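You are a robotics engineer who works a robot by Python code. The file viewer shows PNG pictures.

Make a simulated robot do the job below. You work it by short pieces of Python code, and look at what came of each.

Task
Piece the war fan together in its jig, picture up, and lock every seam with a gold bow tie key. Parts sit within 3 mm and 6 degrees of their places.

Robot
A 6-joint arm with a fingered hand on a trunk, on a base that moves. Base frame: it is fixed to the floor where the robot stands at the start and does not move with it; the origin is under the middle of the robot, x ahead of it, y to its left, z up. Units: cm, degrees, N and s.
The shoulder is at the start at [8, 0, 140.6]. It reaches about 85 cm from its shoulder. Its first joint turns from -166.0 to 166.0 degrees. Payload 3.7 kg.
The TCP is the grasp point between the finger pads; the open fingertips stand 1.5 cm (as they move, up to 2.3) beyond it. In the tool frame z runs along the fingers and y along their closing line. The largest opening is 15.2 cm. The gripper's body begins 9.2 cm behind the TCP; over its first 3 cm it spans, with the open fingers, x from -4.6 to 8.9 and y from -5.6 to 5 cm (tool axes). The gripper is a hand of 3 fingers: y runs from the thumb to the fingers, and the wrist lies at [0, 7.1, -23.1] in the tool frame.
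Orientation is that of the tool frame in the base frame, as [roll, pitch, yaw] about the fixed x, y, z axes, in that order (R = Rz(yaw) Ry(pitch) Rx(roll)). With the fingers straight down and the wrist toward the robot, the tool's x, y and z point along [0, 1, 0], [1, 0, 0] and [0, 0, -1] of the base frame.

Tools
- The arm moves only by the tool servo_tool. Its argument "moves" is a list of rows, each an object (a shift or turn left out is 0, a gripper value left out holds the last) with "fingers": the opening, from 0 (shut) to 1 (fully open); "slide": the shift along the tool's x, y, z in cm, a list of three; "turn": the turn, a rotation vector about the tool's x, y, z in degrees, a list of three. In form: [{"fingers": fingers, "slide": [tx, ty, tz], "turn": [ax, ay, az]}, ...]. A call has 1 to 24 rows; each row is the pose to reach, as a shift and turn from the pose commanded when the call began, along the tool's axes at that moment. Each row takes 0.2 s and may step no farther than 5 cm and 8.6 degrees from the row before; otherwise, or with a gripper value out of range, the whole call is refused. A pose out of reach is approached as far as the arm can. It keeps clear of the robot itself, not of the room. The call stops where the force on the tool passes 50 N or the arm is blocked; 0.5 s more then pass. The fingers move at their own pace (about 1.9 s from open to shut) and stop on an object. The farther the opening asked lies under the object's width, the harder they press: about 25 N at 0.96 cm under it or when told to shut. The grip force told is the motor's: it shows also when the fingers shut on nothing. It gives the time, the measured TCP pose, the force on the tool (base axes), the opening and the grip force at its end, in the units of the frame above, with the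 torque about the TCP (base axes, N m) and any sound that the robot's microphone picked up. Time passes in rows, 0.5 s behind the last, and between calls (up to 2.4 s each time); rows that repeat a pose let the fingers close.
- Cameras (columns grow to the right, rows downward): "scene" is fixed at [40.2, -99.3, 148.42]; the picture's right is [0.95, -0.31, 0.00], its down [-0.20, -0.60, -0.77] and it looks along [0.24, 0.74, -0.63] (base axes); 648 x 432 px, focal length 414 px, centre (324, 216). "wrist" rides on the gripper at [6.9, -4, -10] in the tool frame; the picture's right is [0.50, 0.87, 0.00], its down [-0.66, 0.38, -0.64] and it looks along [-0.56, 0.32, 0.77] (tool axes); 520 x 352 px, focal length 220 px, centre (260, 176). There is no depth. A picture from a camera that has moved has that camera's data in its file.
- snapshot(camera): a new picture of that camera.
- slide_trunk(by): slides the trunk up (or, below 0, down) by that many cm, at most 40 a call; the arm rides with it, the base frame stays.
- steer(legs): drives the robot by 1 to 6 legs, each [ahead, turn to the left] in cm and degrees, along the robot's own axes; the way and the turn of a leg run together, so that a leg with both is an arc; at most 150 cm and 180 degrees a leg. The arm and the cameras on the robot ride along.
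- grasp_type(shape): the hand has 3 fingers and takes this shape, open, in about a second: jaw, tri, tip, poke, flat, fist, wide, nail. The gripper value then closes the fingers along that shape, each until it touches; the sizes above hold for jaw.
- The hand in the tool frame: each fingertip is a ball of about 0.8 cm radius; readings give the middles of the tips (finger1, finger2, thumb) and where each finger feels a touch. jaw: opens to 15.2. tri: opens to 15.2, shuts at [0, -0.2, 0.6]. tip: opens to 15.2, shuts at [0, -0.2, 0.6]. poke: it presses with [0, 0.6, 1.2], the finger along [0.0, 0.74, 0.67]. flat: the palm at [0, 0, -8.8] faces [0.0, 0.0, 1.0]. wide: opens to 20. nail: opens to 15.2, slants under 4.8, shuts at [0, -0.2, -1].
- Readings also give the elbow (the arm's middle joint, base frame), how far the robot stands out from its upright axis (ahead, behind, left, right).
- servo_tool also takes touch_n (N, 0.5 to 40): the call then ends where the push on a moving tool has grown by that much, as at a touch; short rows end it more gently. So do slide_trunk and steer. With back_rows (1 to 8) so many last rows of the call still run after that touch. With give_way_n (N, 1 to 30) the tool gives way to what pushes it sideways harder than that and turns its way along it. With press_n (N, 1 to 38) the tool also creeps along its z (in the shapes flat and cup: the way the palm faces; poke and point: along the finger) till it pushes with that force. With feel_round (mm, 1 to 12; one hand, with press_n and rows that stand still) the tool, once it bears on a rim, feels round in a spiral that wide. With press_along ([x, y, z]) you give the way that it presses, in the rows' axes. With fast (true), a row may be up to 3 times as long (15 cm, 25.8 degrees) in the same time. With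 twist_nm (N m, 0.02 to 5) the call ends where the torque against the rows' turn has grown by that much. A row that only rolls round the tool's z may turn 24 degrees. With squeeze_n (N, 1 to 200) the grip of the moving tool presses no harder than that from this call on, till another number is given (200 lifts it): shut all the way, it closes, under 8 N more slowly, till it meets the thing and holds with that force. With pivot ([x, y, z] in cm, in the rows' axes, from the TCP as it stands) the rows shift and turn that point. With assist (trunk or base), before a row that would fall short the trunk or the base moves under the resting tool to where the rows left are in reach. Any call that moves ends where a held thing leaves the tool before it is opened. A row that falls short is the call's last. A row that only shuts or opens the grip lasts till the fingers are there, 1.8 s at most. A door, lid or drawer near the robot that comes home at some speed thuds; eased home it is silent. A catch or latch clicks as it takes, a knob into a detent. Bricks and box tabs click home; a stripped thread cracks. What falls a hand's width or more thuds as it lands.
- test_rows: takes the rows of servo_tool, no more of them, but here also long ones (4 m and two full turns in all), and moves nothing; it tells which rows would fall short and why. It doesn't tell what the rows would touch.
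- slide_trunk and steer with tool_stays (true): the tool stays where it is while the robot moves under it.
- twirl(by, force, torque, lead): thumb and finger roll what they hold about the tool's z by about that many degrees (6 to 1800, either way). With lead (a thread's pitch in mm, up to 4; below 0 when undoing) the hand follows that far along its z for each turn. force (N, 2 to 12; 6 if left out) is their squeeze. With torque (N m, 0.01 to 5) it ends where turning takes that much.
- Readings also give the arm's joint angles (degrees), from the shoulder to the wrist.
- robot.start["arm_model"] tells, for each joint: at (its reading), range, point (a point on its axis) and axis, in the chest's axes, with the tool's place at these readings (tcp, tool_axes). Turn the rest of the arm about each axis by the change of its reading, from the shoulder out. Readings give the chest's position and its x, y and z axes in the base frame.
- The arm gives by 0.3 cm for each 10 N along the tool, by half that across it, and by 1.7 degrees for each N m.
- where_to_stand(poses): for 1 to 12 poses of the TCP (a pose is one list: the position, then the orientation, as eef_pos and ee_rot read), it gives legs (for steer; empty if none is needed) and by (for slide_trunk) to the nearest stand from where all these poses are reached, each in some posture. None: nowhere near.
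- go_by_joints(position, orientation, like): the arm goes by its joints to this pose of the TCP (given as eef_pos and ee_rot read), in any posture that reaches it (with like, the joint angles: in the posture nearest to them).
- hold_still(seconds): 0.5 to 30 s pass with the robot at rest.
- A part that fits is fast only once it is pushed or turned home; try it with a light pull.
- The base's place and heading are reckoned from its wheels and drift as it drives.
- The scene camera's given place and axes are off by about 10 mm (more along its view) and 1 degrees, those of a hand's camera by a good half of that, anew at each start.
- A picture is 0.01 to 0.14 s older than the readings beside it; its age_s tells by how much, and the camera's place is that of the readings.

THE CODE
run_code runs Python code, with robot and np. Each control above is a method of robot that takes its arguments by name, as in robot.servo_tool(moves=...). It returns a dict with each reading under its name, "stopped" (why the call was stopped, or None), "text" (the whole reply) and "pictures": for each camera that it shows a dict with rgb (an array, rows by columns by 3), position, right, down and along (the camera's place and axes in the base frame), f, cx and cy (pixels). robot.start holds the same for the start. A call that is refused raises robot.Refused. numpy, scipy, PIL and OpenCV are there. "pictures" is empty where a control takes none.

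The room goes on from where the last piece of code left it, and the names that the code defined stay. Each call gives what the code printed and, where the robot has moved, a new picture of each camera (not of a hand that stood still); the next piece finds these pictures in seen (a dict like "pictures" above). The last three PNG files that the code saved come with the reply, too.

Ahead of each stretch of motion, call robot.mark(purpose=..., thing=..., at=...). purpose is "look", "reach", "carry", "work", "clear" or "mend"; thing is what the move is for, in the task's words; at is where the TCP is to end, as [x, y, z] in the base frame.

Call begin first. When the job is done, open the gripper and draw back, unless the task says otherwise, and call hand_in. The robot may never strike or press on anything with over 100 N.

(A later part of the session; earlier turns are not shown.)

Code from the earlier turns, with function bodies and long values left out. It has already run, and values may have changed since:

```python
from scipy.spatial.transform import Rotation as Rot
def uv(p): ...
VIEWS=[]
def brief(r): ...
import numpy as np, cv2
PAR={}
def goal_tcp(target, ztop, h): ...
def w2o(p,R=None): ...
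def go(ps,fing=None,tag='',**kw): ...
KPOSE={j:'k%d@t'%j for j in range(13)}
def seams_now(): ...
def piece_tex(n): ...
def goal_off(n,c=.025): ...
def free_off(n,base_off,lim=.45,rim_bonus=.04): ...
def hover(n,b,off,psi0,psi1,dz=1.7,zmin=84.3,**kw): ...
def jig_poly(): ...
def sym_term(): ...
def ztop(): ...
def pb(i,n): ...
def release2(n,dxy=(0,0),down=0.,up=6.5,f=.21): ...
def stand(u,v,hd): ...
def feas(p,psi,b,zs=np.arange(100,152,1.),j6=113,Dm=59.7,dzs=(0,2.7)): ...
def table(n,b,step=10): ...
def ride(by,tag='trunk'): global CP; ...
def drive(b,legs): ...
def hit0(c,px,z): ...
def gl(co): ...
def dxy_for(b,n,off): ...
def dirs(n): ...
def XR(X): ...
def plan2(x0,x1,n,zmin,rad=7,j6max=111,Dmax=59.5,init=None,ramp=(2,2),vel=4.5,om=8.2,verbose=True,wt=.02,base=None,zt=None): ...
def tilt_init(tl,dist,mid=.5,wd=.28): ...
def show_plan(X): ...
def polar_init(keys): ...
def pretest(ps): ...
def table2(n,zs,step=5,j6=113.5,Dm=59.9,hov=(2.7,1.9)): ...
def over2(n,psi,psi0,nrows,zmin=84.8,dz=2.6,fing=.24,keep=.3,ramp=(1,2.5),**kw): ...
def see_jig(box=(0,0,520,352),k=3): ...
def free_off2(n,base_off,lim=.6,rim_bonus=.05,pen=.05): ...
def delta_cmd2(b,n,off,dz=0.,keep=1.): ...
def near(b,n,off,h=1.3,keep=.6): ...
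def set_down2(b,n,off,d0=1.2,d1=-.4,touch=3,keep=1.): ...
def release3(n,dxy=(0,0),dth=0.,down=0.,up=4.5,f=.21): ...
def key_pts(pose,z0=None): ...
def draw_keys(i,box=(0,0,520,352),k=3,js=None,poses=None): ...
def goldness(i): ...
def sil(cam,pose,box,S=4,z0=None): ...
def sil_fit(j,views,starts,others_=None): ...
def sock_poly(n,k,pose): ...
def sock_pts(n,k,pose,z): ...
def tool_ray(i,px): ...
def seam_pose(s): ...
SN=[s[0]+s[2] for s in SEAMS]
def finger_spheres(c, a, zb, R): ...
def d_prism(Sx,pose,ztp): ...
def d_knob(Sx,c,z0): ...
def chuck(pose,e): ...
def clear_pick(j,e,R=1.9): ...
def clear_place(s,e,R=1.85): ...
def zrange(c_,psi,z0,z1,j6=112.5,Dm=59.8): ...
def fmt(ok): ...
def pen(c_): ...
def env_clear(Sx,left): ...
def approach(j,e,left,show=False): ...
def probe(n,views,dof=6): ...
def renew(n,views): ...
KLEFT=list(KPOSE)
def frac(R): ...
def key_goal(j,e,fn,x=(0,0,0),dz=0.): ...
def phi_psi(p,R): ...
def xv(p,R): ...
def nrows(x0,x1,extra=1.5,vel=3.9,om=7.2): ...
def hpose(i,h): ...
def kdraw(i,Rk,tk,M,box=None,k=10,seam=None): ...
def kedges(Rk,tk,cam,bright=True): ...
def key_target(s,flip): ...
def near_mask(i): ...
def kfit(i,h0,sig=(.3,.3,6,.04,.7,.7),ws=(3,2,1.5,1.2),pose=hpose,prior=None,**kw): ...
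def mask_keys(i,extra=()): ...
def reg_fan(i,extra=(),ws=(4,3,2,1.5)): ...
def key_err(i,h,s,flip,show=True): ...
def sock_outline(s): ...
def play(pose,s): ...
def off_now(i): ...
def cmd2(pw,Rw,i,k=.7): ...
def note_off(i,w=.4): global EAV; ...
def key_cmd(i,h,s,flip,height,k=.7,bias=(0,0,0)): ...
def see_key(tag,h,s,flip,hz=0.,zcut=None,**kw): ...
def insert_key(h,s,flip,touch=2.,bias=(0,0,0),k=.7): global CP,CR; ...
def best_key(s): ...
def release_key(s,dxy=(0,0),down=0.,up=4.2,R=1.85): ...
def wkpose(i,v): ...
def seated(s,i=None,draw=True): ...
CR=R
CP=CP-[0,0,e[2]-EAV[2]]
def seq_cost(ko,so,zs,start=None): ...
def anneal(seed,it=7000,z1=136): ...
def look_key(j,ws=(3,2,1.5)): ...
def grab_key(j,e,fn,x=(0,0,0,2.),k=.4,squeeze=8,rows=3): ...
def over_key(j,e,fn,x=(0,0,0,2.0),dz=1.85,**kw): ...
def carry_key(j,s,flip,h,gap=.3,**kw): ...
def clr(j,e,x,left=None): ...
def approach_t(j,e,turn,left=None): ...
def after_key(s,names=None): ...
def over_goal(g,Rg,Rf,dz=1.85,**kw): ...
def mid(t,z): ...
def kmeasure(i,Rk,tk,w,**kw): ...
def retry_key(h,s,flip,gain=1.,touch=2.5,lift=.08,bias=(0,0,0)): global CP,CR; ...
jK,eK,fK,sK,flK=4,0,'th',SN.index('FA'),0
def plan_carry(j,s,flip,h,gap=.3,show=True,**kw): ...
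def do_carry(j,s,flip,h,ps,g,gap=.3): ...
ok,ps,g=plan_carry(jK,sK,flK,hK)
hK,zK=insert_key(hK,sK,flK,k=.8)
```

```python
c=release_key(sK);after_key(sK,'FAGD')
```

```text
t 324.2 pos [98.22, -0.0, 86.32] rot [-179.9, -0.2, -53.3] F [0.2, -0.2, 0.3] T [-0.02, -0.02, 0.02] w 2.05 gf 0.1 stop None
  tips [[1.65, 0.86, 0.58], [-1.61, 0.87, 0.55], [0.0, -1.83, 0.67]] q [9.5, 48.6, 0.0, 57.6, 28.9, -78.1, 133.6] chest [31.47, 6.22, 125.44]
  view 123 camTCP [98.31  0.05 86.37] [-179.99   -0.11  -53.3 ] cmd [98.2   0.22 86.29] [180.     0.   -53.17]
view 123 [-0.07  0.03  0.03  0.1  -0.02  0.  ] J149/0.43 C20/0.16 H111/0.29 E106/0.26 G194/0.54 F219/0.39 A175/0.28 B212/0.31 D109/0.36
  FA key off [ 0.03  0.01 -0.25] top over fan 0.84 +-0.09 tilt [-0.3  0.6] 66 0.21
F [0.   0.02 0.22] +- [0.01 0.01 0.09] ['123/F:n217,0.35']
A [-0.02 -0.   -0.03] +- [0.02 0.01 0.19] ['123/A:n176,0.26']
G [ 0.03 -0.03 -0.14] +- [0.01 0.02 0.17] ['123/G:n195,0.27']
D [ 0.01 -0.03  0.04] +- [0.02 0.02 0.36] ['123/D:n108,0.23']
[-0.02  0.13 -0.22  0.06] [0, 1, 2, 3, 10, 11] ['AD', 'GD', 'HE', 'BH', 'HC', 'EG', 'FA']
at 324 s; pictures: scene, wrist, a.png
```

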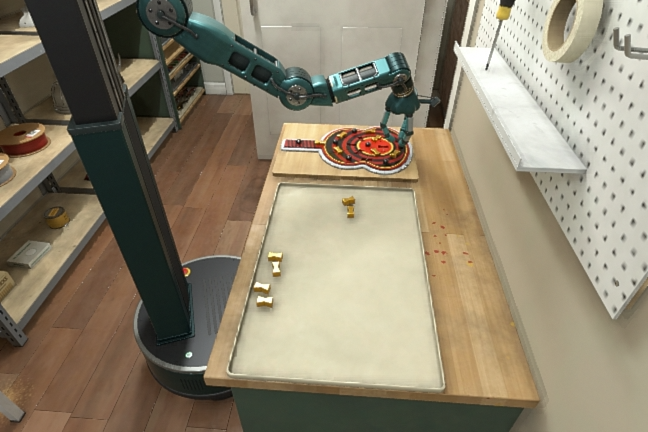

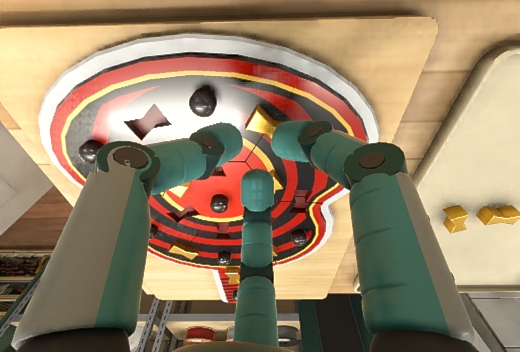

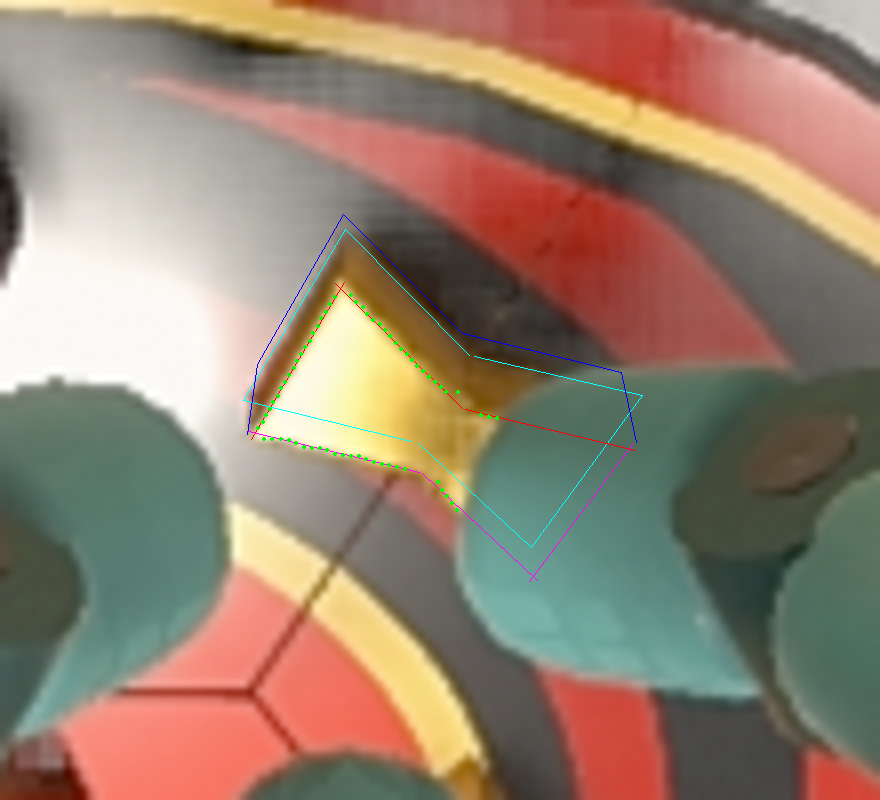

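```python
renew('G',[117,123]);renew('F',[123]);seams_now()
jK,eK,fK,sK,flK=1,0,'th',SN.index('AB'),0
xK=approach(jK,eK,KLEFT,True)
g,Rg=key_goal(jK,eK,fK,xK,1.85);p,R=cmd2(g,Rg,len(VIEWS)-1,0.);x0,x1=xv(CP,CR),xv(p,R)
ps,X=plan2(x0,x1,nrows(x0,x1),84.9,ramp=(1.2,2.6),j6max=112.3,Dmax=59.7,rad=4);show_plan(X)
```

```text
seams (gap,shear,angle): HC[0.07 0.   0.71] HE[0.1  0.   0.26] EG[ 0.1  -0.   -0.34] GF[ 0.   -0.01  0.15] FA[ 0.07 -0.01  0.82] AB[ 0.15 -0.04 -0.81] BH[ 0.2   0.   -0.19] HD[ 0.05 -0.04  0.11] BD[ 0.17 -0.14  0.13] AD[ 0.18 -0.04 -1.08] FD[ 0.15 -0.03 -0.19] GD[0.1  0.1  0.21] ED[0.02 0.06 0.09]
off place: C[-0.04  0.01  0.53] H[-0.03  0.04 -0.22] E[0.   0.05 0.07] G[0.02 0.04 0.01] F[0.01 0.12 0.12] A[0.1  0.06 0.96] B[ 0.01 -0.07  0.01] D[-0.07  0.08  0.11]
key 1 end 0 shift [-0.17  0.12] turn -4.2 R 2.29 {0: 0.33, 1: 0.34, 'wall': 0.37}
plan2 n18 cost 11.1 step 4.0/4.2 Dmax 56.4 j6 102 j7 -147..-134 el 94 tilt 0 z 82.0-86.3
[[  90.6   37.8   86.3   36.8    0.    87.    31.7  109.4   56.4   78.2 -133.5  105.5]
 [  89.3   35.4   86.3   33.7    0.    85.4   29.5  109.3   54.4   81.7 -136.8  103.4]
 [  87.8   32.7   86.2   30.1    0.    83.5   27.1  109.3   52.3   84.9 -139.6  101.5]
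 [  86.2   29.7   86.2   26.4    0.    81.5   24.4  109.3   50.2   87.8 -142.    99.9]
 [  84.5   26.6   86.2   22.4    0.    79.5   21.7  109.2   48.1   90.4 -144.    98.5]
 [  82.7   23.4   86.2   18.3    0.    77.3   18.8  109.2   46.2   92.7 -145.4   97.3]
 [  80.8   20.1   86.2   14.2    0.    75.2   15.9  109.2   44.4   94.8 -146.4   96.4]
 [  78.9   16.7   86.2   10.1    0.    73.    12.9  109.3   42.8   96.7 -146.9   95.6]
 [  77.    13.2   86.2    5.9    0.    70.8    9.9  109.3   41.5   98.3 -147.    95.1]
 [  75.1    9.8   86.2    1.7    0.    68.7    6.9  109.3   40.5   99.7 -146.7   94.7]
 [  73.2    6.3   86.2   -2.4    0.    66.6    3.9  109.3   39.9  100.7 -146.    94.4]
 [  71.3    2.9   86.2   -6.6    0.    64.5    1.   109.2   39.7  101.5 -145.1   94.3]
 [  69.4   -0.5   86.   -10.8    0.    62.5   -1.9  109.1   39.8  101.7 -144.1   94.3]
 [  67.6   -3.8   85.8  -14.9    0.    60.6   -4.8  108.9   40.2  101.5 -142.8   94.4]
 [  65.8   -7.1   85.5  -19.     0.    58.7   -7.5  108.6   41.   100.7 -141.5   94.6]
 [  64.1  -10.2   85.   -22.9    0.    57.   -10.1  108.    42.1   99.3 -140.1   94.8]
 [  62.4  -13.1   84.2  -26.7    0.    55.4  -12.6  107.3   43.4   97.2 -138.6   95.1]
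 [  60.9  -15.8   83.1  -30.2    0.    53.9  -14.8  106.2   45.    94.3 -136.9   95.4]
 [  59.6  -18.2   82.   -33.4    0.    52.7  -16.9  105.    46.6   91.2 -135.4   95.7]]
at 324 s; pictures: none, as the robot has not moved
```

```python
c=over_key(jK,eK,fK,xK);vK=look_key(jK);print(off_now(c['i']))
```

```text
plan2 n18 cost 11.1 step 4.0/4.2 Dmax 56.4 j6 102 j7 -147..-134 el 94 tilt 0 z 82.0-86.3
every row is in reach
t 328.4 pos [48.14, -39.79, 82.25] rot [-179.9, -0.1, -123.4] F [0.2, -0.7, -0.1] T [-0.03, 0.03, 0.01] w 2.9 gf 0.1 stop None
  tips [[1.98, 1.27, 0.66], [-2.12, 1.27, 0.71], [-0.01, -2.26, 0.55]] q [85.1, 24.3, 0.0, 94.4, 30.9, -91.5, 135.5] chest [31.47, 6.21, 125.44]
  view 124 camTCP [ 48.06 -39.65  82.33] [-179.89   -0.13 -123.39] cmd [ 48.1  -39.62  81.98] [ 180.      0.   -123.38]
view [ 0.06 -0.07 -0.02 -0.07 -0.01 -0.01] ['124/K:n134,0.43', '124/K:n30,0.46', '124/K:n10,0.48'] 
 key 1 sil [ 0.03 -0.05  0.51] edges [ 0.05 -0.02 -2.22] 138 0.5
[-0.01899913  0.1046917  -0.3239774   0.01047662]
at 328 s; pictures: scene, wrist, b.png
```

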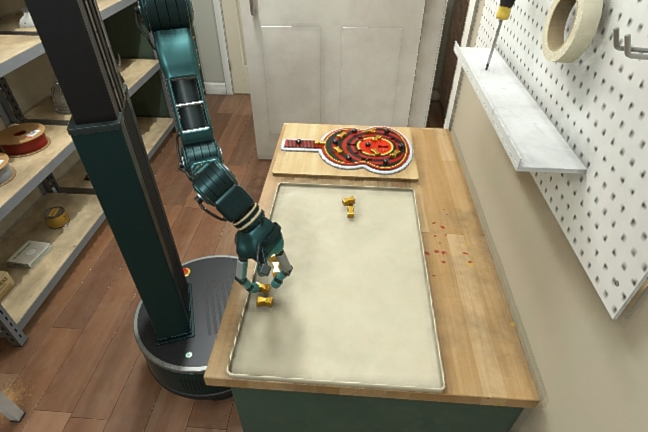

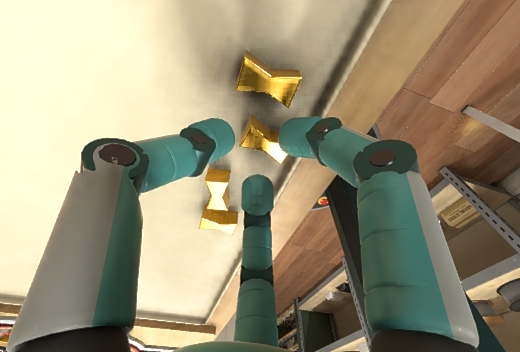

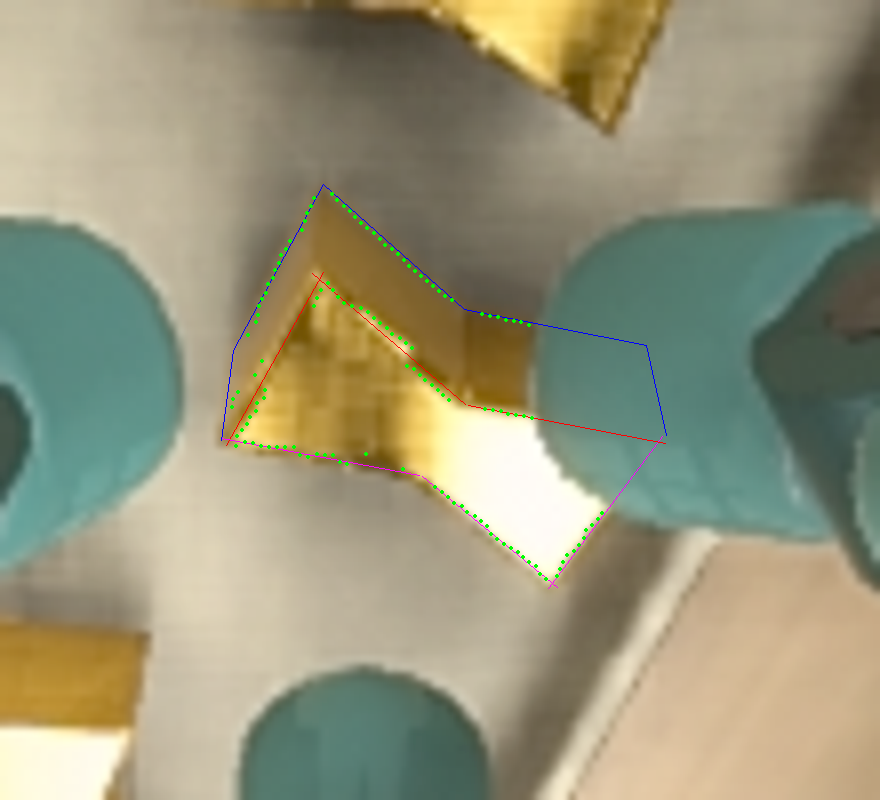

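```python
PAR[KPOSE[jK]][:]=vK+[0,0,.8];xK=np.array([-.12,.1,-.14,2.33]);print({k:round(float(v),2) for k,v in clr(jK,eK,xK).items() if v<.6})
hK=grab_key(jK,eK,fK,xK,k=.5);print(hK)
```

```text
{0: 0.23, 1: 0.44, 'wall': 0.44}
t 331.3 pos [48.21, -39.71, 80.32] rot [-179.9, 0.0, -123.4] F [-0.9, -0.1, 0.5] T [0.0, 0.0, -0.05] w 0.85 gf 7.4 stop None
  tips [[1.03, 0.68, 0.65], [-1.27, 0.66, 0.66], [-0.07, -1.18, 0.65]] q [84.9, 23.3, 0.0, 91.5, 30.8, -88.1, 133.7] chest [31.46, 6.2, 125.44]
  view 125 camTCP [ 48.27 -39.67  80.3 ] [-179.98   -0.02 -123.42] cmd [ 48.18 -39.71  80.08] [ 180.      0.   -123.47]
[[0.6, 0.51, 0.66], [-0.66, 0.51, 0.65], [-0.04, -0.62, 0.53]]
view [ 0.02 -0.14  0.11 -0.08  0.01 -0.03] held [   0.2     0.83 -177.25    0.31    0.      0.  ] -> [  -0.08    1.07 -179.15    0.33    0.2     0.  ] 91 0.35
[  -0.08127155    1.0672869  -179.14610372    0.32633343    0.19641678    0.00077669]
at 331 s; pictures: scene, wrist, b.png
```

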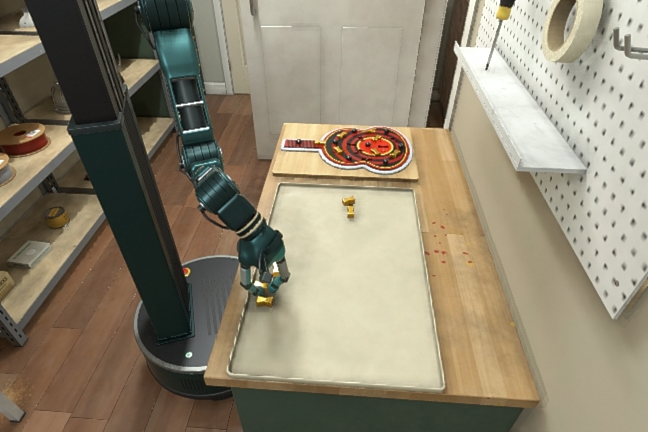

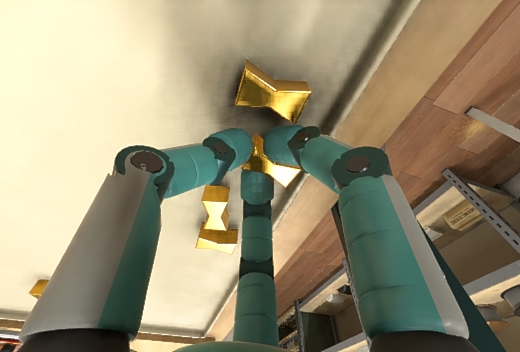

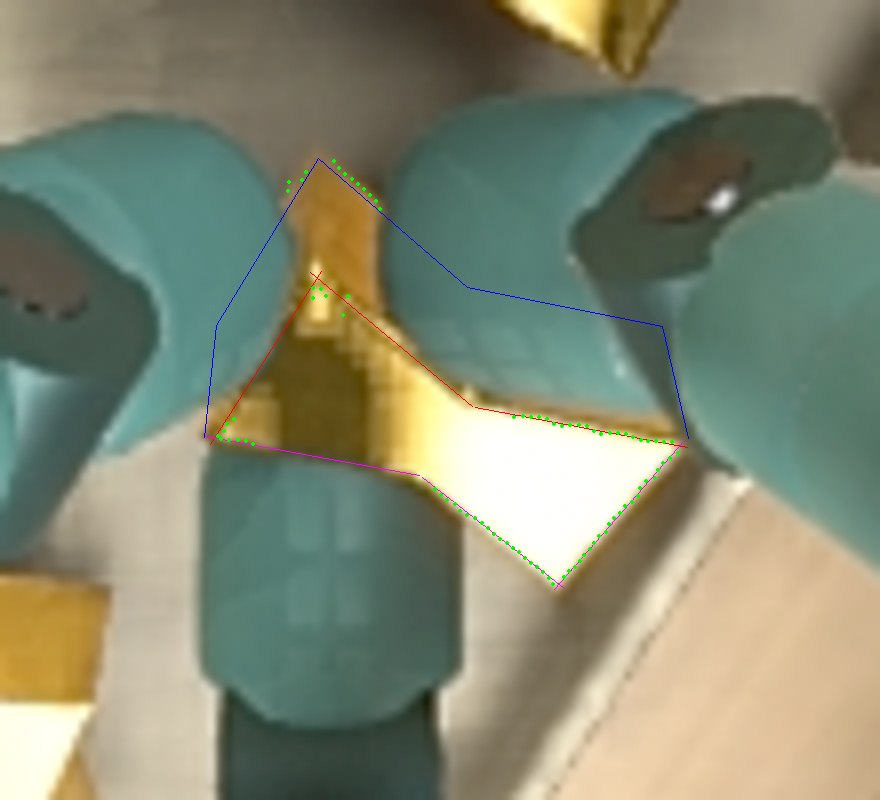

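```python
res=[]
for tl,dist in [(15,58),(25,62),(35,66)]:
    ok,ps,g=plan_carry(jK,sK,flK,hK,show=False,init=tilt_init(tl,dist,.47),n=50);res.append((ok,ps,g))
```

```text
plan2 n50 cost 24.6 step 2.0/7.8 Dmax 59.7 j6 112 j7 -136..161 el 96 tilt 23 z 82.2-87.3
would fall short: row 17 (row 17: joint 5 at its end (1 is at the shoulder); short by 3.5 cm and 283.0 degrees; another posture of the arm reaches the last pose; with assist the robot looks for a place from which the rows are in reach)
plan2 n50 cost 24.4 step 1.9/8.0 Dmax 59.7 j6 112 j7 -136..161 el 96 tilt 23 z 82.2-87.1
would fall short: row 17 (row 17: joint 5 at its end (1 is at the shoulder); short by 3.4 cm and 282.0 degrees; another posture of the arm reaches the last pose; with assist the robot looks for a place from which the rows are in reach)
plan2 n50 cost 24.4 step 2.0/8.0 Dmax 59.7 j6 112 j7 -136..161 el 96 tilt 23 z 82.2-87.5
would fall short: row 17 (row 17: joint 5 at its end (1 is at the shoulder); short by 3.4 cm and 281.0 degrees; another posture of the arm reaches the last pose; with assist the robot looks for a place from which the rows are in reach)
at 331 s; pictures: scene, wrist
```

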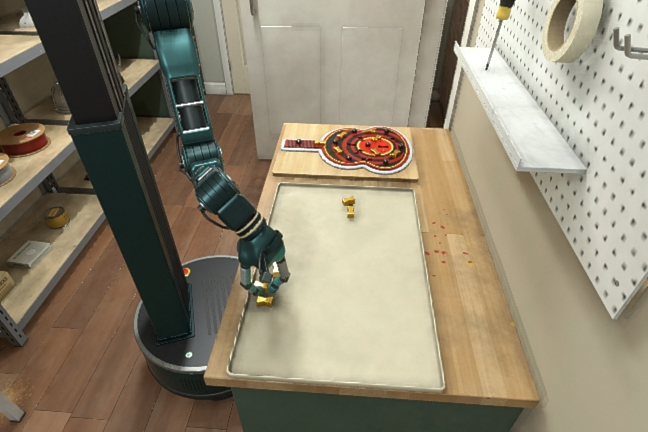

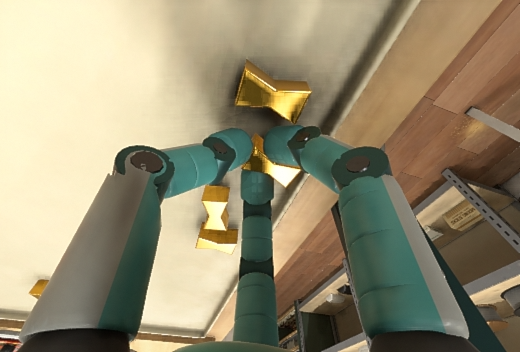

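```python
ok,ps,g=plan_carry(jK,sK,flK,hK,show=True,init=tilt_init(25,62,.47),n=49)
print(len(ps),pretest(ps[:44]))
# camera position along the path
cp=np.array([uv(p_+R_@np.array([6.9,-4,-10])) for p_,R_ in ps]);print(cp[::3])
```

```text
plan2 n49 cost 24.9 step 1.9/8.2 Dmax 59.7 j6 112 j7 -136..161 el 96 tilt 23 z 82.2-87.3
[[  59.7  -18.2   82.2  -33.5    0.    52.8  -16.9  105.2   46.6   91.4 -135.7   95.8]
 [  60.9  -18.    83.7  -28.2    0.    53.8  -17.3  106.7   46.7   94.9 -133.6   96.5]
 [  62.2  -17.6   85.1  -22.2    0.    55.1  -17.7  108.2   47.    98.4 -131.    97.3]
 [  63.6  -17.3   86.1  -15.8    0.2   56.5  -18.   109.1   47.6  101.  -127.6   98.1]
 [  65.1  -16.9   86.7   -9.     0.5   58.   -18.4  109.7   48.4  103.2 -123.5   98.9]
 [  66.6  -16.5   87.1   -1.9    0.9   59.7  -18.7  110.1   49.4  105.1 -118.8   99.7]
 [  68.2  -16.    87.2    5.3    1.5   61.5  -19.   110.2   50.5  106.7 -113.5  100.5]
 [  69.8  -15.6   87.3   12.7    2.1   63.4  -19.2  110.2   51.7  108.1 -107.7  101.4]
 [  71.5  -15.1   87.2   20.2    2.9   65.3  -19.3  110.1   52.9  109.3 -101.3  102.4]
 [  73.1  -14.6   87.1   27.8    3.8   67.3  -19.2  110.    54.2  110.4  -94.6  103.4]
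 [  74.8  -14.1   86.9   35.4    4.8   69.3  -19.1  109.8   55.3  111.3  -87.4  104.6]
 [  76.3  -13.6   86.7   43.     6.    71.3  -18.8  109.7   56.4  111.9  -79.8  105.7]
 [  77.9  -13.    86.5   50.6    7.4   73.3  -18.3  109.6   57.4  112.2  -72.   107. ]
 [  79.3  -12.4   86.3   58.3    8.9   75.1  -17.6  109.5   58.3  112.3  -64.   108.2]
 [  80.7  -11.7   86.2   66.1   10.6   76.8  -16.7  109.5   58.9  112.3  -56.2  109.2]
 [  82.   -11.    86.1   73.9   12.5   78.3  -15.5  109.5   59.3  112.2  -48.6  110.1]
 [  83.2  -10.2   86.1   81.7   14.4   79.7  -14.2  109.6   59.5  112.1  -41.3  110.8]
 [  84.3   -9.4   86.1   89.6   16.4   81.   -12.8  109.7   59.7  112.2  -34.3  111.1]
 [  85.3   -8.6   86.1   97.6   18.3   82.2  -11.2  109.9   59.7  112.2  -27.6  111.3]
 [  86.3   -7.7   86.1  105.6   20.    83.3   -9.5  110.    59.7  112.3  -21.1  111.4]
 [  87.1   -6.9   86.2  113.7   21.3   84.3   -7.8  110.1   59.7  112.3  -14.6  111.5]
 [  87.9   -5.9   86.2  121.9   22.1   85.3   -6.1  110.2   59.7  112.3   -8.2  111.5]
 [  88.4   -5.    86.2  130.1   22.5   86.2   -4.3  110.3   59.7  112.3   -1.8  111.5]
 [  88.9   -3.9   86.2  138.4   22.4   87.1   -2.4  110.2   59.7  112.3    4.5  111.5]
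 [  89.2   -2.8   86.2  146.6   21.8   87.8   -0.5  110.2   59.7  112.3   10.9  111.5]
 [  89.4   -1.7   86.2  154.8   20.8   88.5    1.4  110.1   59.7  112.3   17.3  111.4]
 [  89.5   -0.4   86.1  162.9   19.3   89.1    3.3  109.9   59.7  112.3   23.9  111.3]
 [  89.4    0.9   86.   170.9   17.6   89.6    5.2  109.7   59.6  112.2   30.5  111.1]
 [  89.4    2.3   85.9  178.9   15.8   89.9    7.2  109.6   59.5  112.2   37.5  110.7]
 [  89.2    3.7   85.9  187.    14.    90.     9.2  109.4   59.2  112.3   44.7  110. ]
 [  89.     5.2   85.9  194.9   12.3   89.9   11.2  109.2   58.8  112.3   52.2  109.1]
 [  88.7    6.7   85.9  202.9   10.7   89.6   13.1  109.1   58.3  112.1   59.9  108.1]
 [  88.4    8.2   85.9  210.8    9.1   89.2   15.1  109.    57.7  111.5   67.5  107. ]
 [  88.1    9.8   85.9  218.7    7.8   88.5   16.9  109.    56.9  110.6   75.   106. ]
 [  87.8   11.4   86.   226.6    6.6   87.7   18.8  109.    56.1  109.4   82.2  105. ]
 [  87.4   13.    86.1  234.5    5.5   86.9   20.5  109.    55.2  108.    89.2  104. ]
 [  87.    14.6   86.1  242.3    4.6   85.9   22.1  109.    54.3  106.3   95.9  103.1]
 [  86.6   16.2   86.2  250.1    3.8   84.8   23.6  109.1   53.4  104.6  102.3  102.2]
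 [  86.3   17.8   86.2  257.9    3.1   83.8   25.   109.1   52.4  102.7  108.4  101.5]
 [  85.9   19.4   86.3  265.6    2.5   82.7   26.3  109.2   51.5  100.9  114.3  100.8]
 [  85.5   20.9   86.3  273.2    2.    81.6   27.4  109.2   50.6   99.   119.9  100.1]
 [  85.1   22.5   86.4  280.8    1.5   80.6   28.5  109.3   49.8   97.1  125.3   99.6]
 [  84.7   24.1   86.3  288.2    1.2   79.7   29.5  109.3   49.1   95.3  130.6   99.1]
 [  84.4   25.6   86.3  295.5    0.9   78.8   30.3  109.3   48.5   93.6  135.6   98.7]
 [  84.    27.1   86.2  302.6    0.6   78.    31.1  109.2   47.9   91.9  140.5   98.3]
 [  83.7   28.5   86.   309.5    0.4   77.3   31.8  109.1   47.5   90.2  145.1   98. ]
 [  83.4   29.9   85.8  316.1    0.2   76.7   32.5  108.8   47.2   88.6  149.5   97.7]
 [  83.1   31.2   85.5  322.3    0.1   76.2   33.   108.5   47.    86.9  153.7   97.5]
 [  82.8   32.4   85.   328.     0.    75.8   33.5  108.    47.    85.1  157.5   97.2]
 [  82.5   33.4   84.3  333.1    0.    75.5   34.   107.3   47.1   83.1  160.9   97. ]]
would fall short: row 17 (row 17: joint 5 at its end (1 is at the shoulder); short by 3.4 cm and 281.0 degrees; another posture of the arm reaches the last pose; with assist the robot looks for a place from which the rows are in reach)
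every row is in reach
53 True
[[ 62.3 -25.8  90.8]
 [ 66.2 -24.5  95.1]
 [ 72.7 -21.4  97.2]
 [ 78.7 -17.2  97.6]
 [ 83.4 -12.2  97.3]
 [ 86.   -6.9  96.8]
 [ 86.6  -1.7  96.1]
 [ 85.9   2.4  94.9]
 [ 84.2   5.3  93.7]
 [ 82.1   7.2  93.3]
 [ 80.3   8.5  93.7]
 [ 79.1   9.6  94.5]
 [ 78.9  10.9  95.4]
 [ 79.7  12.7  96. ]
 [ 81.3  15.4  96.3]
 [ 83.3  19.1  96.2]
 [ 85.1  23.5  95.5]
 [ 86.   26.2  93.4]]
at 331 s; pictures: scene, wrist
```

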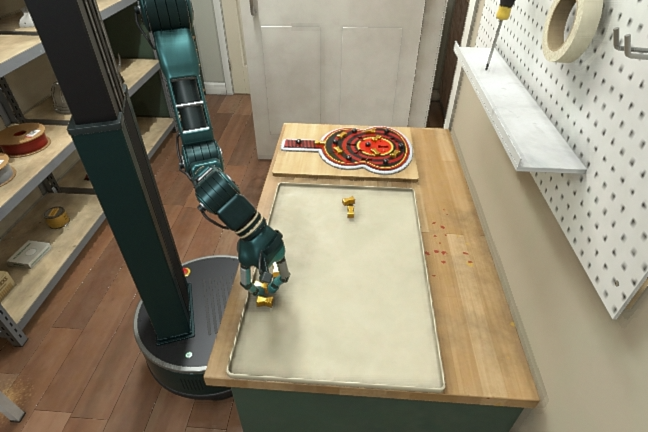

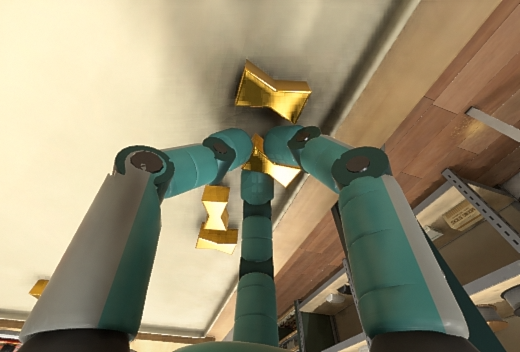

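```python
ok,ps,g=plan_carry(jK,sK,flK,hK,show=False,init=tilt_init(25,62,.47),n=50,om=8.0)
n_=len(ps);k_=int(np.ceil(n_/24));ed=np.linspace(0,n_,k_+1).round().astype(int);mx=0
for a_,b_ in zip(ed[:-1],ed[1:]):
    R0=CR if a_==0 else ps[a_-1][1];w=np.array([np.zeros(3)]+[Rot.from_matrix(R0.T@R_).as_rotvec(degrees=True) for _,R_ in ps[a_:b_]]);m=np.linalg.norm(np.diff(w,axis=0),axis=1).max();print(a_,b_,m.round(2));mx=max(mx,m)
if mx<8.55 and pretest(ps[:44]): hK,zK=do_carry(jK,sK,flK,hK,ps,g)
```

```text
plan2 n50 cost 24.4 step 1.9/8.0 Dmax 59.7 j6 112 j7 -136..161 el 96 tilt 23 z 82.2-87.2
would fall short: row 17 (row 17: joint 5 at its end (1 is at the shoulder); short by 3.3 cm and 282.0 degrees; another posture of the arm reaches the last pose; with assist the robot looks for a place from which the rows are in reach)
0 18 7.88
18 36 8.04
36 54 7.68
every row is in reach
t 343.6 pos [89.11, -0.81, 82.83] rot [-179.7, 0.1, -116.9] F [0.0, 0.6, -0.1] T [0.0, -0.01, 0.02] w 0.82 gf 7.9 stop None
  tips [[1.03, 0.68, 0.65], [-1.13, 0.82, 0.55], [-0.07, -1.18, 0.65]] q [3.5, 27.2, 0.0, 90.9, -14.3, -80.3, -160.2] chest [31.46, 6.21, 125.44]
[[0.57, 0.5, 0.66], [-0.59, 0.51, 0.61], [0.05, -0.62, 0.56]]
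view 126 [ 0.03 -0.11 -0.17 -0.09 -0.13  0.04] J239/0.42 C7/0.99 H136/0.36 E86/0.31 G53/0.41 F153/0.39 A224/0.29 B59/0.20 D78/0.21
  held [  -0.04    1.09 -179.27    0.34    1.46   -0.23] 77 0.32 [-0.    0.48]
  key bottom: along 0.10 across 0.14 turn -0.0 height 0.20 tilt [-1.7  0.5] play -0.11
  e [-0.17  0.01 -0.14 -0.06]
at 344 s; pictures: scene, wrist, a.png
```

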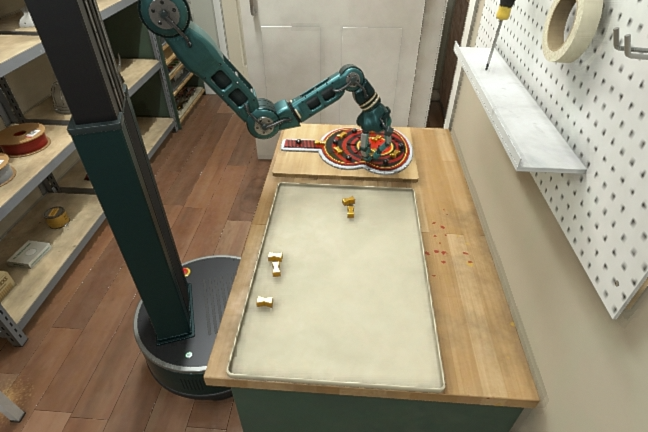

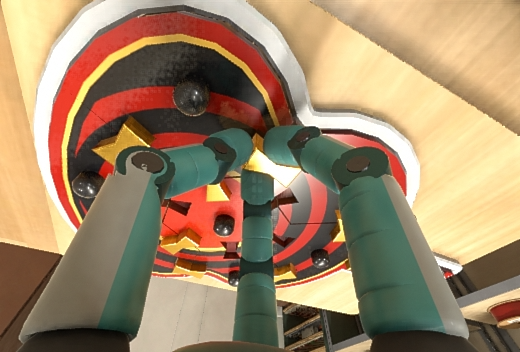

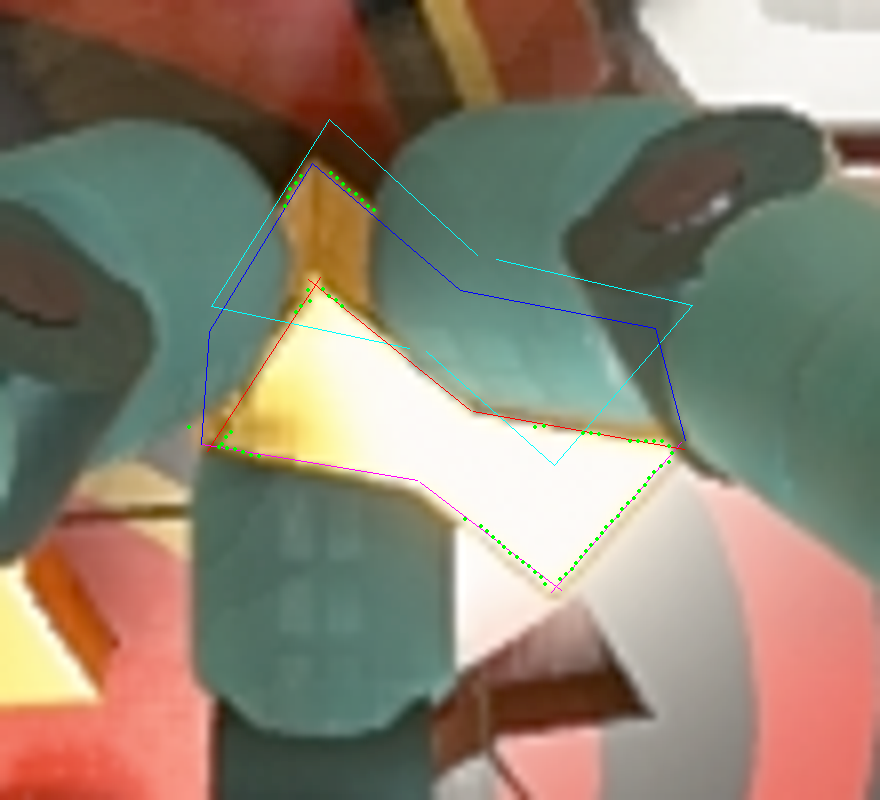

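```python
hK,zK=insert_key(hK,sK,flK,k=.55)
```

```text
STOPPED stopped in row 7: the force on the tool changed by as much as was asked; the commanded pose now lies on the row's line, as far along as the tool got
view 127 [ 0.06 -0.11  0.07 -0.08  0.01  0.13] J245/0.39 C8/0.99 H128/0.35 E83/0.38 G30/0.25 F150/0.52 A221/0.32 B61/0.18 D78/0.28
  held [  -0.07    1.11 -179.62    0.33    1.49   -0.39] 77 0.38 [0.02 0.4 ]
  key bottom: along -0.08 across 0.09 turn -0.4 height -0.31 tilt [-1.7  0.4] play -0.03
t 345.5 pos [88.96, -0.88, 82.44] rot [-179.7, 0.1, -116.9] F [-0.8, -0.3, -0.2] T [0.02, 0.0, -0.03] w 0.88 gf 8.3 stop stopped in row 7: the force on the tool changed by as much as was asked; the commanded pose now lies on the row's line, as far along as the tool got
  tips [[1.03, 0.68, 0.65], [-1.31, 0.67, 0.62], [-0.07, -1.18, 0.65]] q [3.5, 26.6, 0.0, 90.7, -14.3, -79.5, -160.0] chest [31.46, 6.21, 125.44]
[[0.56, 0.42, 0.57], [-0.6, 0.54, 0.6], [0.02, -0.53, 0.62]]
at 345 s; pictures: scene, wrist, a.png
```

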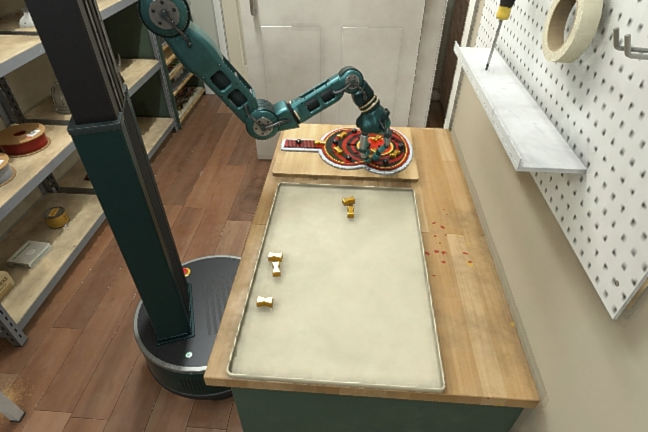

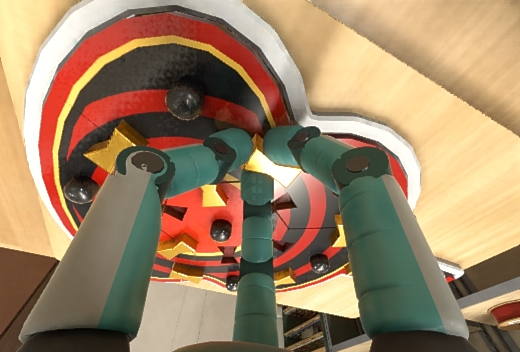

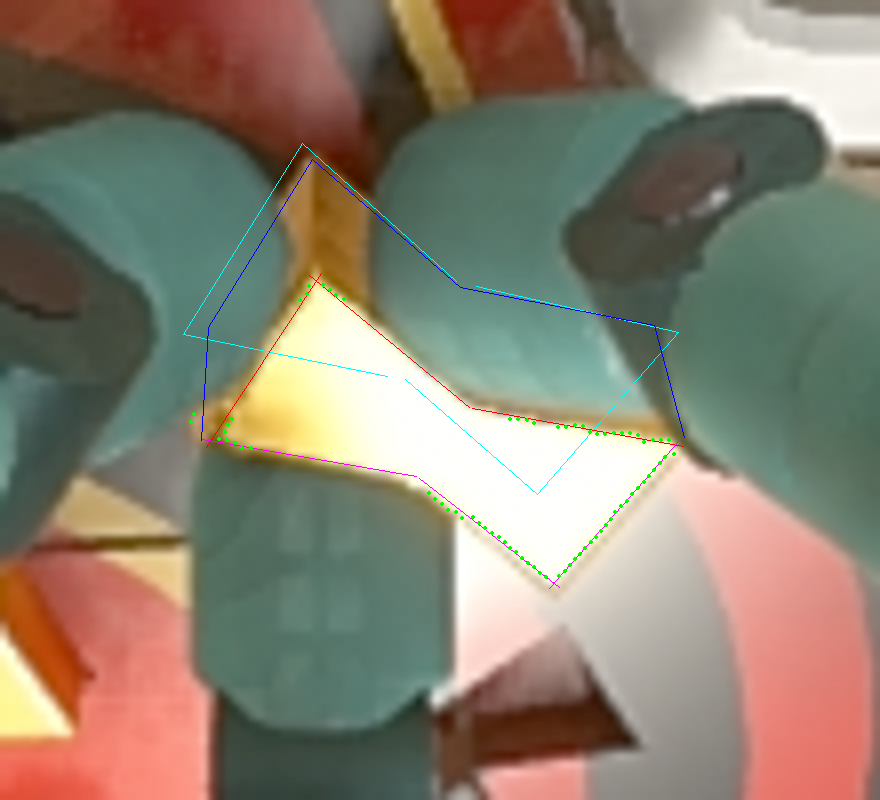

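```python
c=release_key(sK);after_key(sK,'ABFD')
```

```text
t 348.0 pos [88.88, -0.91, 86.56] rot [-179.7, 0.1, -116.9] F [-0.9, -0.2, 0.1] T [-0.01, 0.01, 0.0] w 2.03 gf 0.0 stop None
  tips [[1.6, 0.86, 0.63], [-1.76, 0.93, 0.64], [-0.01, -1.75, 0.57]] q [3.7, 29.3, 0.0, 95.8, -14.0, -86.9, -162.1] chest [31.48, 6.21, 125.44]
  view 128 camTCP [88.88 -0.77 86.56] [-179.73    0.2  -116.87] cmd [88.97 -0.74 86.46] [-180.      0.   -116.88]
view 128 [ 0.09 -0.08  0.01 -0.11  0.02 -0.  ] J184/0.33 C8/0.29 H146/0.32 E84/0.30 G94/0.34 F120/0.63 A274/0.27 B71/0.36 D52/0.31
  AB key off [-0.03 -0.01  1.04] top over fan 0.87 +-0.08 tilt [-0.4  1.2] 67 0.34
A [ 0.   -0.    0.07] +- [0.01 0.   0.13] ['128/A:n274,0.28']
B [ 0.03 -0.02  0.53] +- [0.04 0.02 0.52] ['128/B:n72,0.30']
F [0.03 0.02 0.23] +- [0.02 0.03 0.21] ['128/F:n121,0.30']
D [ 0.04 -0.03  0.28] +- [0.02 0.03 0.43] ['128/D:n52,0.14']
[-0.01  0.12 -0.18  0.03] [0, 2, 3, 10, 11] ['AD', 'GD', 'HE', 'BH', 'HC', 'EG', 'FA', 'AB']
at 348 s; pictures: scene, wrist, a.png
```

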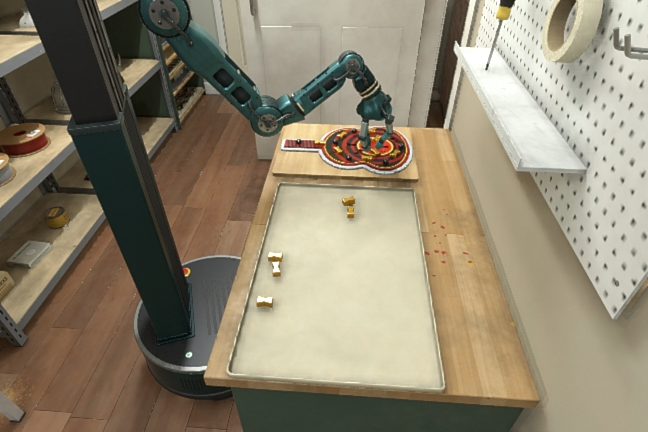

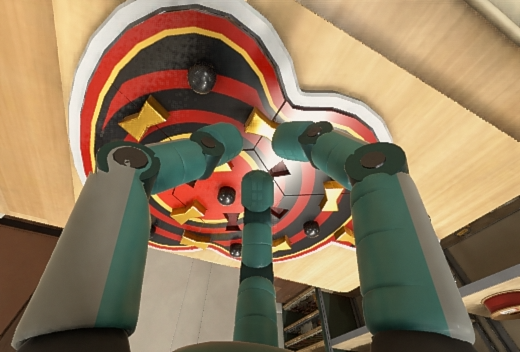

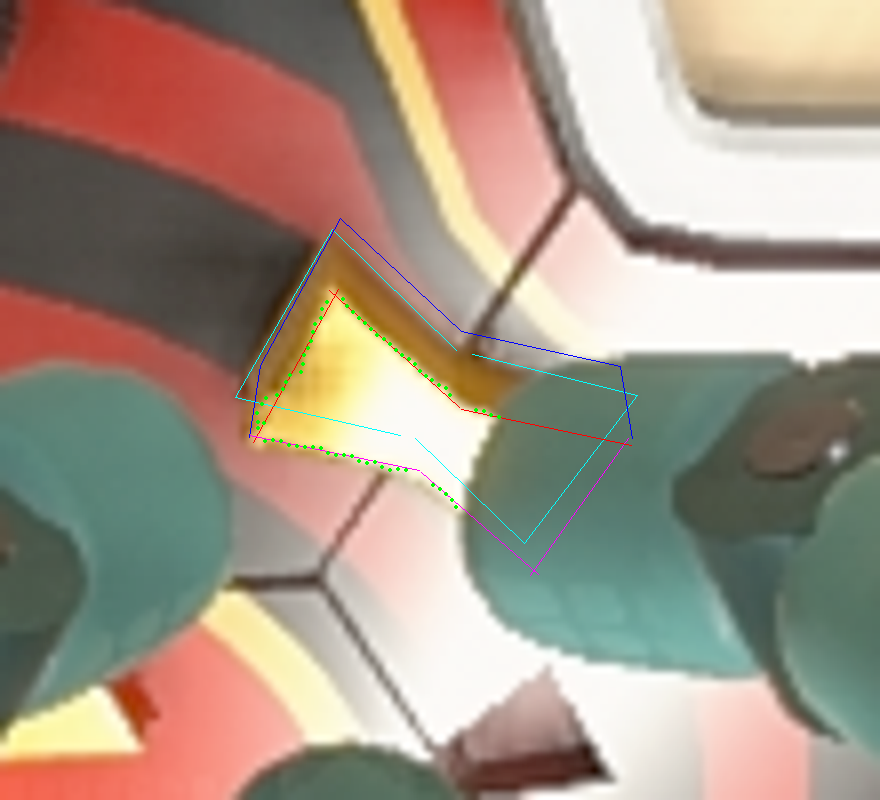

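```python
jK,eK,fK,sK,flK=2,0,'th',SN.index('FD'),0
xK=approach(jK,eK,KLEFT,True)
c=over_key(jK,eK,fK,xK);vK=look_key(jK);print(off_now(c['i']))
```

```text
key 2 end 0 shift [-0. -0.] turn 0.0 R 2.1 {2: 0.49}
plan2 n15 cost 10.2 step 3.8/5.3 Dmax 46.2 j6 99 j7 155..162 el 93 tilt 0 z 82.0-86.5
every row is in reach
t 351.5 pos [51.43, -35.86, 82.34] rot [-180.0, 0.3, 170.3] F [0.6, 0.5, 0.8] T [0.0, 0.03, 0.02] w 2.52 gf 0.0 stop None
  tips [[1.85, 1.08, 0.63], [-1.96, 1.1, 0.56], [-0.05, -2.13, 0.58]] q [68.0, 17.2, 0.0, 106.3, -18.8, -87.5, -154.9] chest [31.47, 6.21, 125.44]
  view 129 camTCP [ 51.59 -35.75  82.44] [-179.93    0.3   170.46] cmd [ 51.45 -35.81  82.03] [180.     0.   170.38]
view [ 0.07 -0.08 -0.15  0.01 -0.03 -0.23] ['129/K:n89,0.17', '129/K:n22,0.76', '129/J:n31,0.15'] 
 key 2 sil [ 0.03 -0.04 -0.31] edges [-0.03 -0.08  0.63] 111 0.33
[-0.21888176  0.02722122 -0.26059862  0.14498416]
at 352 s; pictures: scene, wrist, b.png
```

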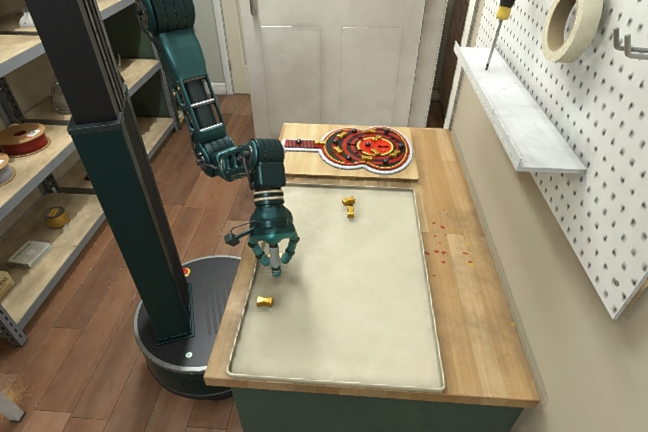

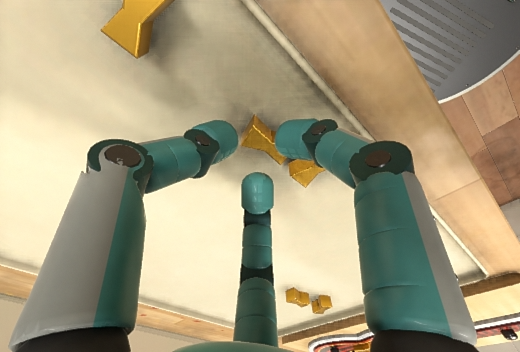

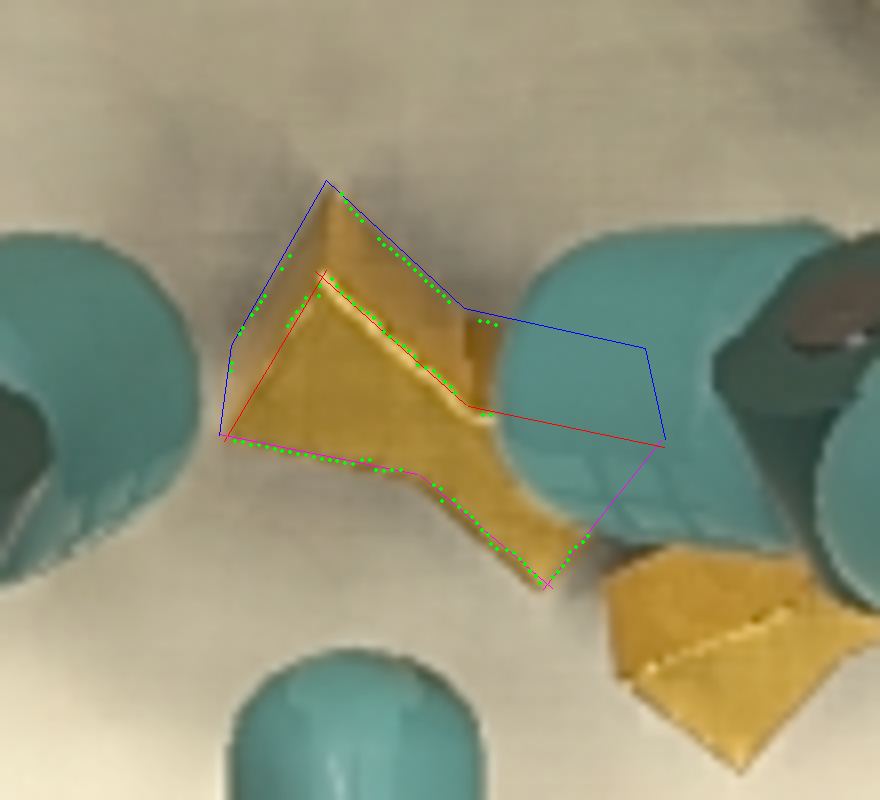

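```python
for s_,e_ in [('FD',0),('ED',0),('GF',0),('BD',0),('HD',1)]: print(s_,{k:round(float(v),2) for k,v in clear_place(SN.index(s_),e_).items() if v<1})
PAR[KPOSE[jK]][:]=vK;hK=grab_key(jK,eK,fK,xK,k=.5);print(hK)
if hK is not None: ok,ps,g=plan_carry(jK,sK,flK,hK)
```

```text
FD {'F': 0.49}
ED {'E': 0.09}
GF {'G': 0.54}
BD {'B': 0.5}
HD {'D': 0.35}
t 354.5 pos [51.41, -35.87, 80.32] rot [-179.8, 0.2, 170.9] F [-0.2, 0.3, -0.5] T [0.0, 0.02, -0.02] w 0.92 gf 8.5 stop None
  tips [[1.15, 0.63, 0.56], [-1.17, 0.64, 0.58], [-0.03, -1.22, 0.59]] q [68.4, 15.8, 0.0, 103.4, -18.5, -83.2, -154.3] chest [31.46, 6.2, 125.44]
  view 130 camTCP [ 51.47 -35.94  80.1 ] [-179.89    0.31  171.02] cmd [ 51.33 -35.94  80.14] [180.     0.   171.06]
[[0.44, 0.5, 0.56], [-0.57, 0.54, 0.55], [-0.06, -0.76, 0.56]]
view [ 0.1  -0.16 -0.06  0.16 -0.04 -0.14] held [   0.13    0.97 -179.93   -0.06    0.      0.  ] -> [   0.12    0.83 -180.69   -0.02    0.47   -0.04] 115 0.41
[   0.11949851    0.83207293 -180.69122109   -0.02229792    0.47457075   -0.03685822]
plan2 n18 cost 11.3 step 3.8/4.8 Dmax 54.2 j6 102 j7 155..159 el 94 tilt 0 z 82.2-88.0
[[ 61.2 -13.6  82.2 261.1   0.   59.5  -6.7 105.3  42.4  87.1 155.8  93.9]
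 [ 62.3 -11.2  83.7 264.4   0.   60.3  -4.4 106.8  40.7  90.8 157.1  93.8]
 [ 63.6  -8.5  85.1 268.1   0.   61.1  -1.9 108.2  39.2  94.4 158.1  93.7]
 [ 65.   -5.6  86.1 272.2   0.1  62.    0.8 109.2  37.9  97.2 158.7  93.6]
 [ 66.4  -2.5  86.9 276.5   0.2  62.9   3.7 109.9  36.9  99.3 158.9  93.6]
 [ 68.    0.7  87.4 280.9   0.3  64.    6.6 110.4  36.2 100.8 158.8  93.5]
 [ 69.5   4.   87.7 285.5   0.4  65.    9.6 110.7  36.  101.7 158.5  93.6]
 [ 71.1   7.4  87.9 290.2   0.4  66.2  12.6 110.9  36.1 102.  158.   93.7]
 [ 72.8  10.8  88.  294.9   0.4  67.4  15.6 111.   36.6 101.8 157.4  93.9]
 [ 74.4  14.2  88.  299.7   0.5  68.6  18.6 111.   37.5 101.1 156.8  94.2]
 [ 76.   17.6  87.9 304.4   0.4  69.9  21.6 110.9  38.6  99.9 156.3  94.6]
 [ 77.6  21.   87.7 309.2   0.4  71.3  24.5 110.7  40.1  98.1 155.8  95.1]
 [ 79.3  24.4  87.5 313.8   0.3  72.7  27.3 110.5  41.8  95.8 155.5  95.7]
 [ 80.8  27.7  87.2 318.4   0.3  74.   30.1 110.2  43.7  93.  155.4  96.5]
 [ 82.4  30.9  86.8 322.9   0.2  75.4  32.7 109.8  45.8  89.8 155.4  97.4]
 [ 83.8  34.   86.3 327.2   0.1  76.8  35.3 109.3  47.9  86.  155.5  98.4]
 [ 85.2  36.9  85.7 331.2   0.   78.2  37.7 108.7  50.1  81.7 155.8  99.5]
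 [ 86.5  39.6  84.9 335.    0.   79.4  39.9 108.   52.2  77.  156.1 100.7]
 [ 87.6  42.   84.  338.3   0.   80.5  41.9 107.   54.2  71.7 156.3 102. ]]
every row is in reach
at 355 s; pictures: scene, wrist, b.png
```

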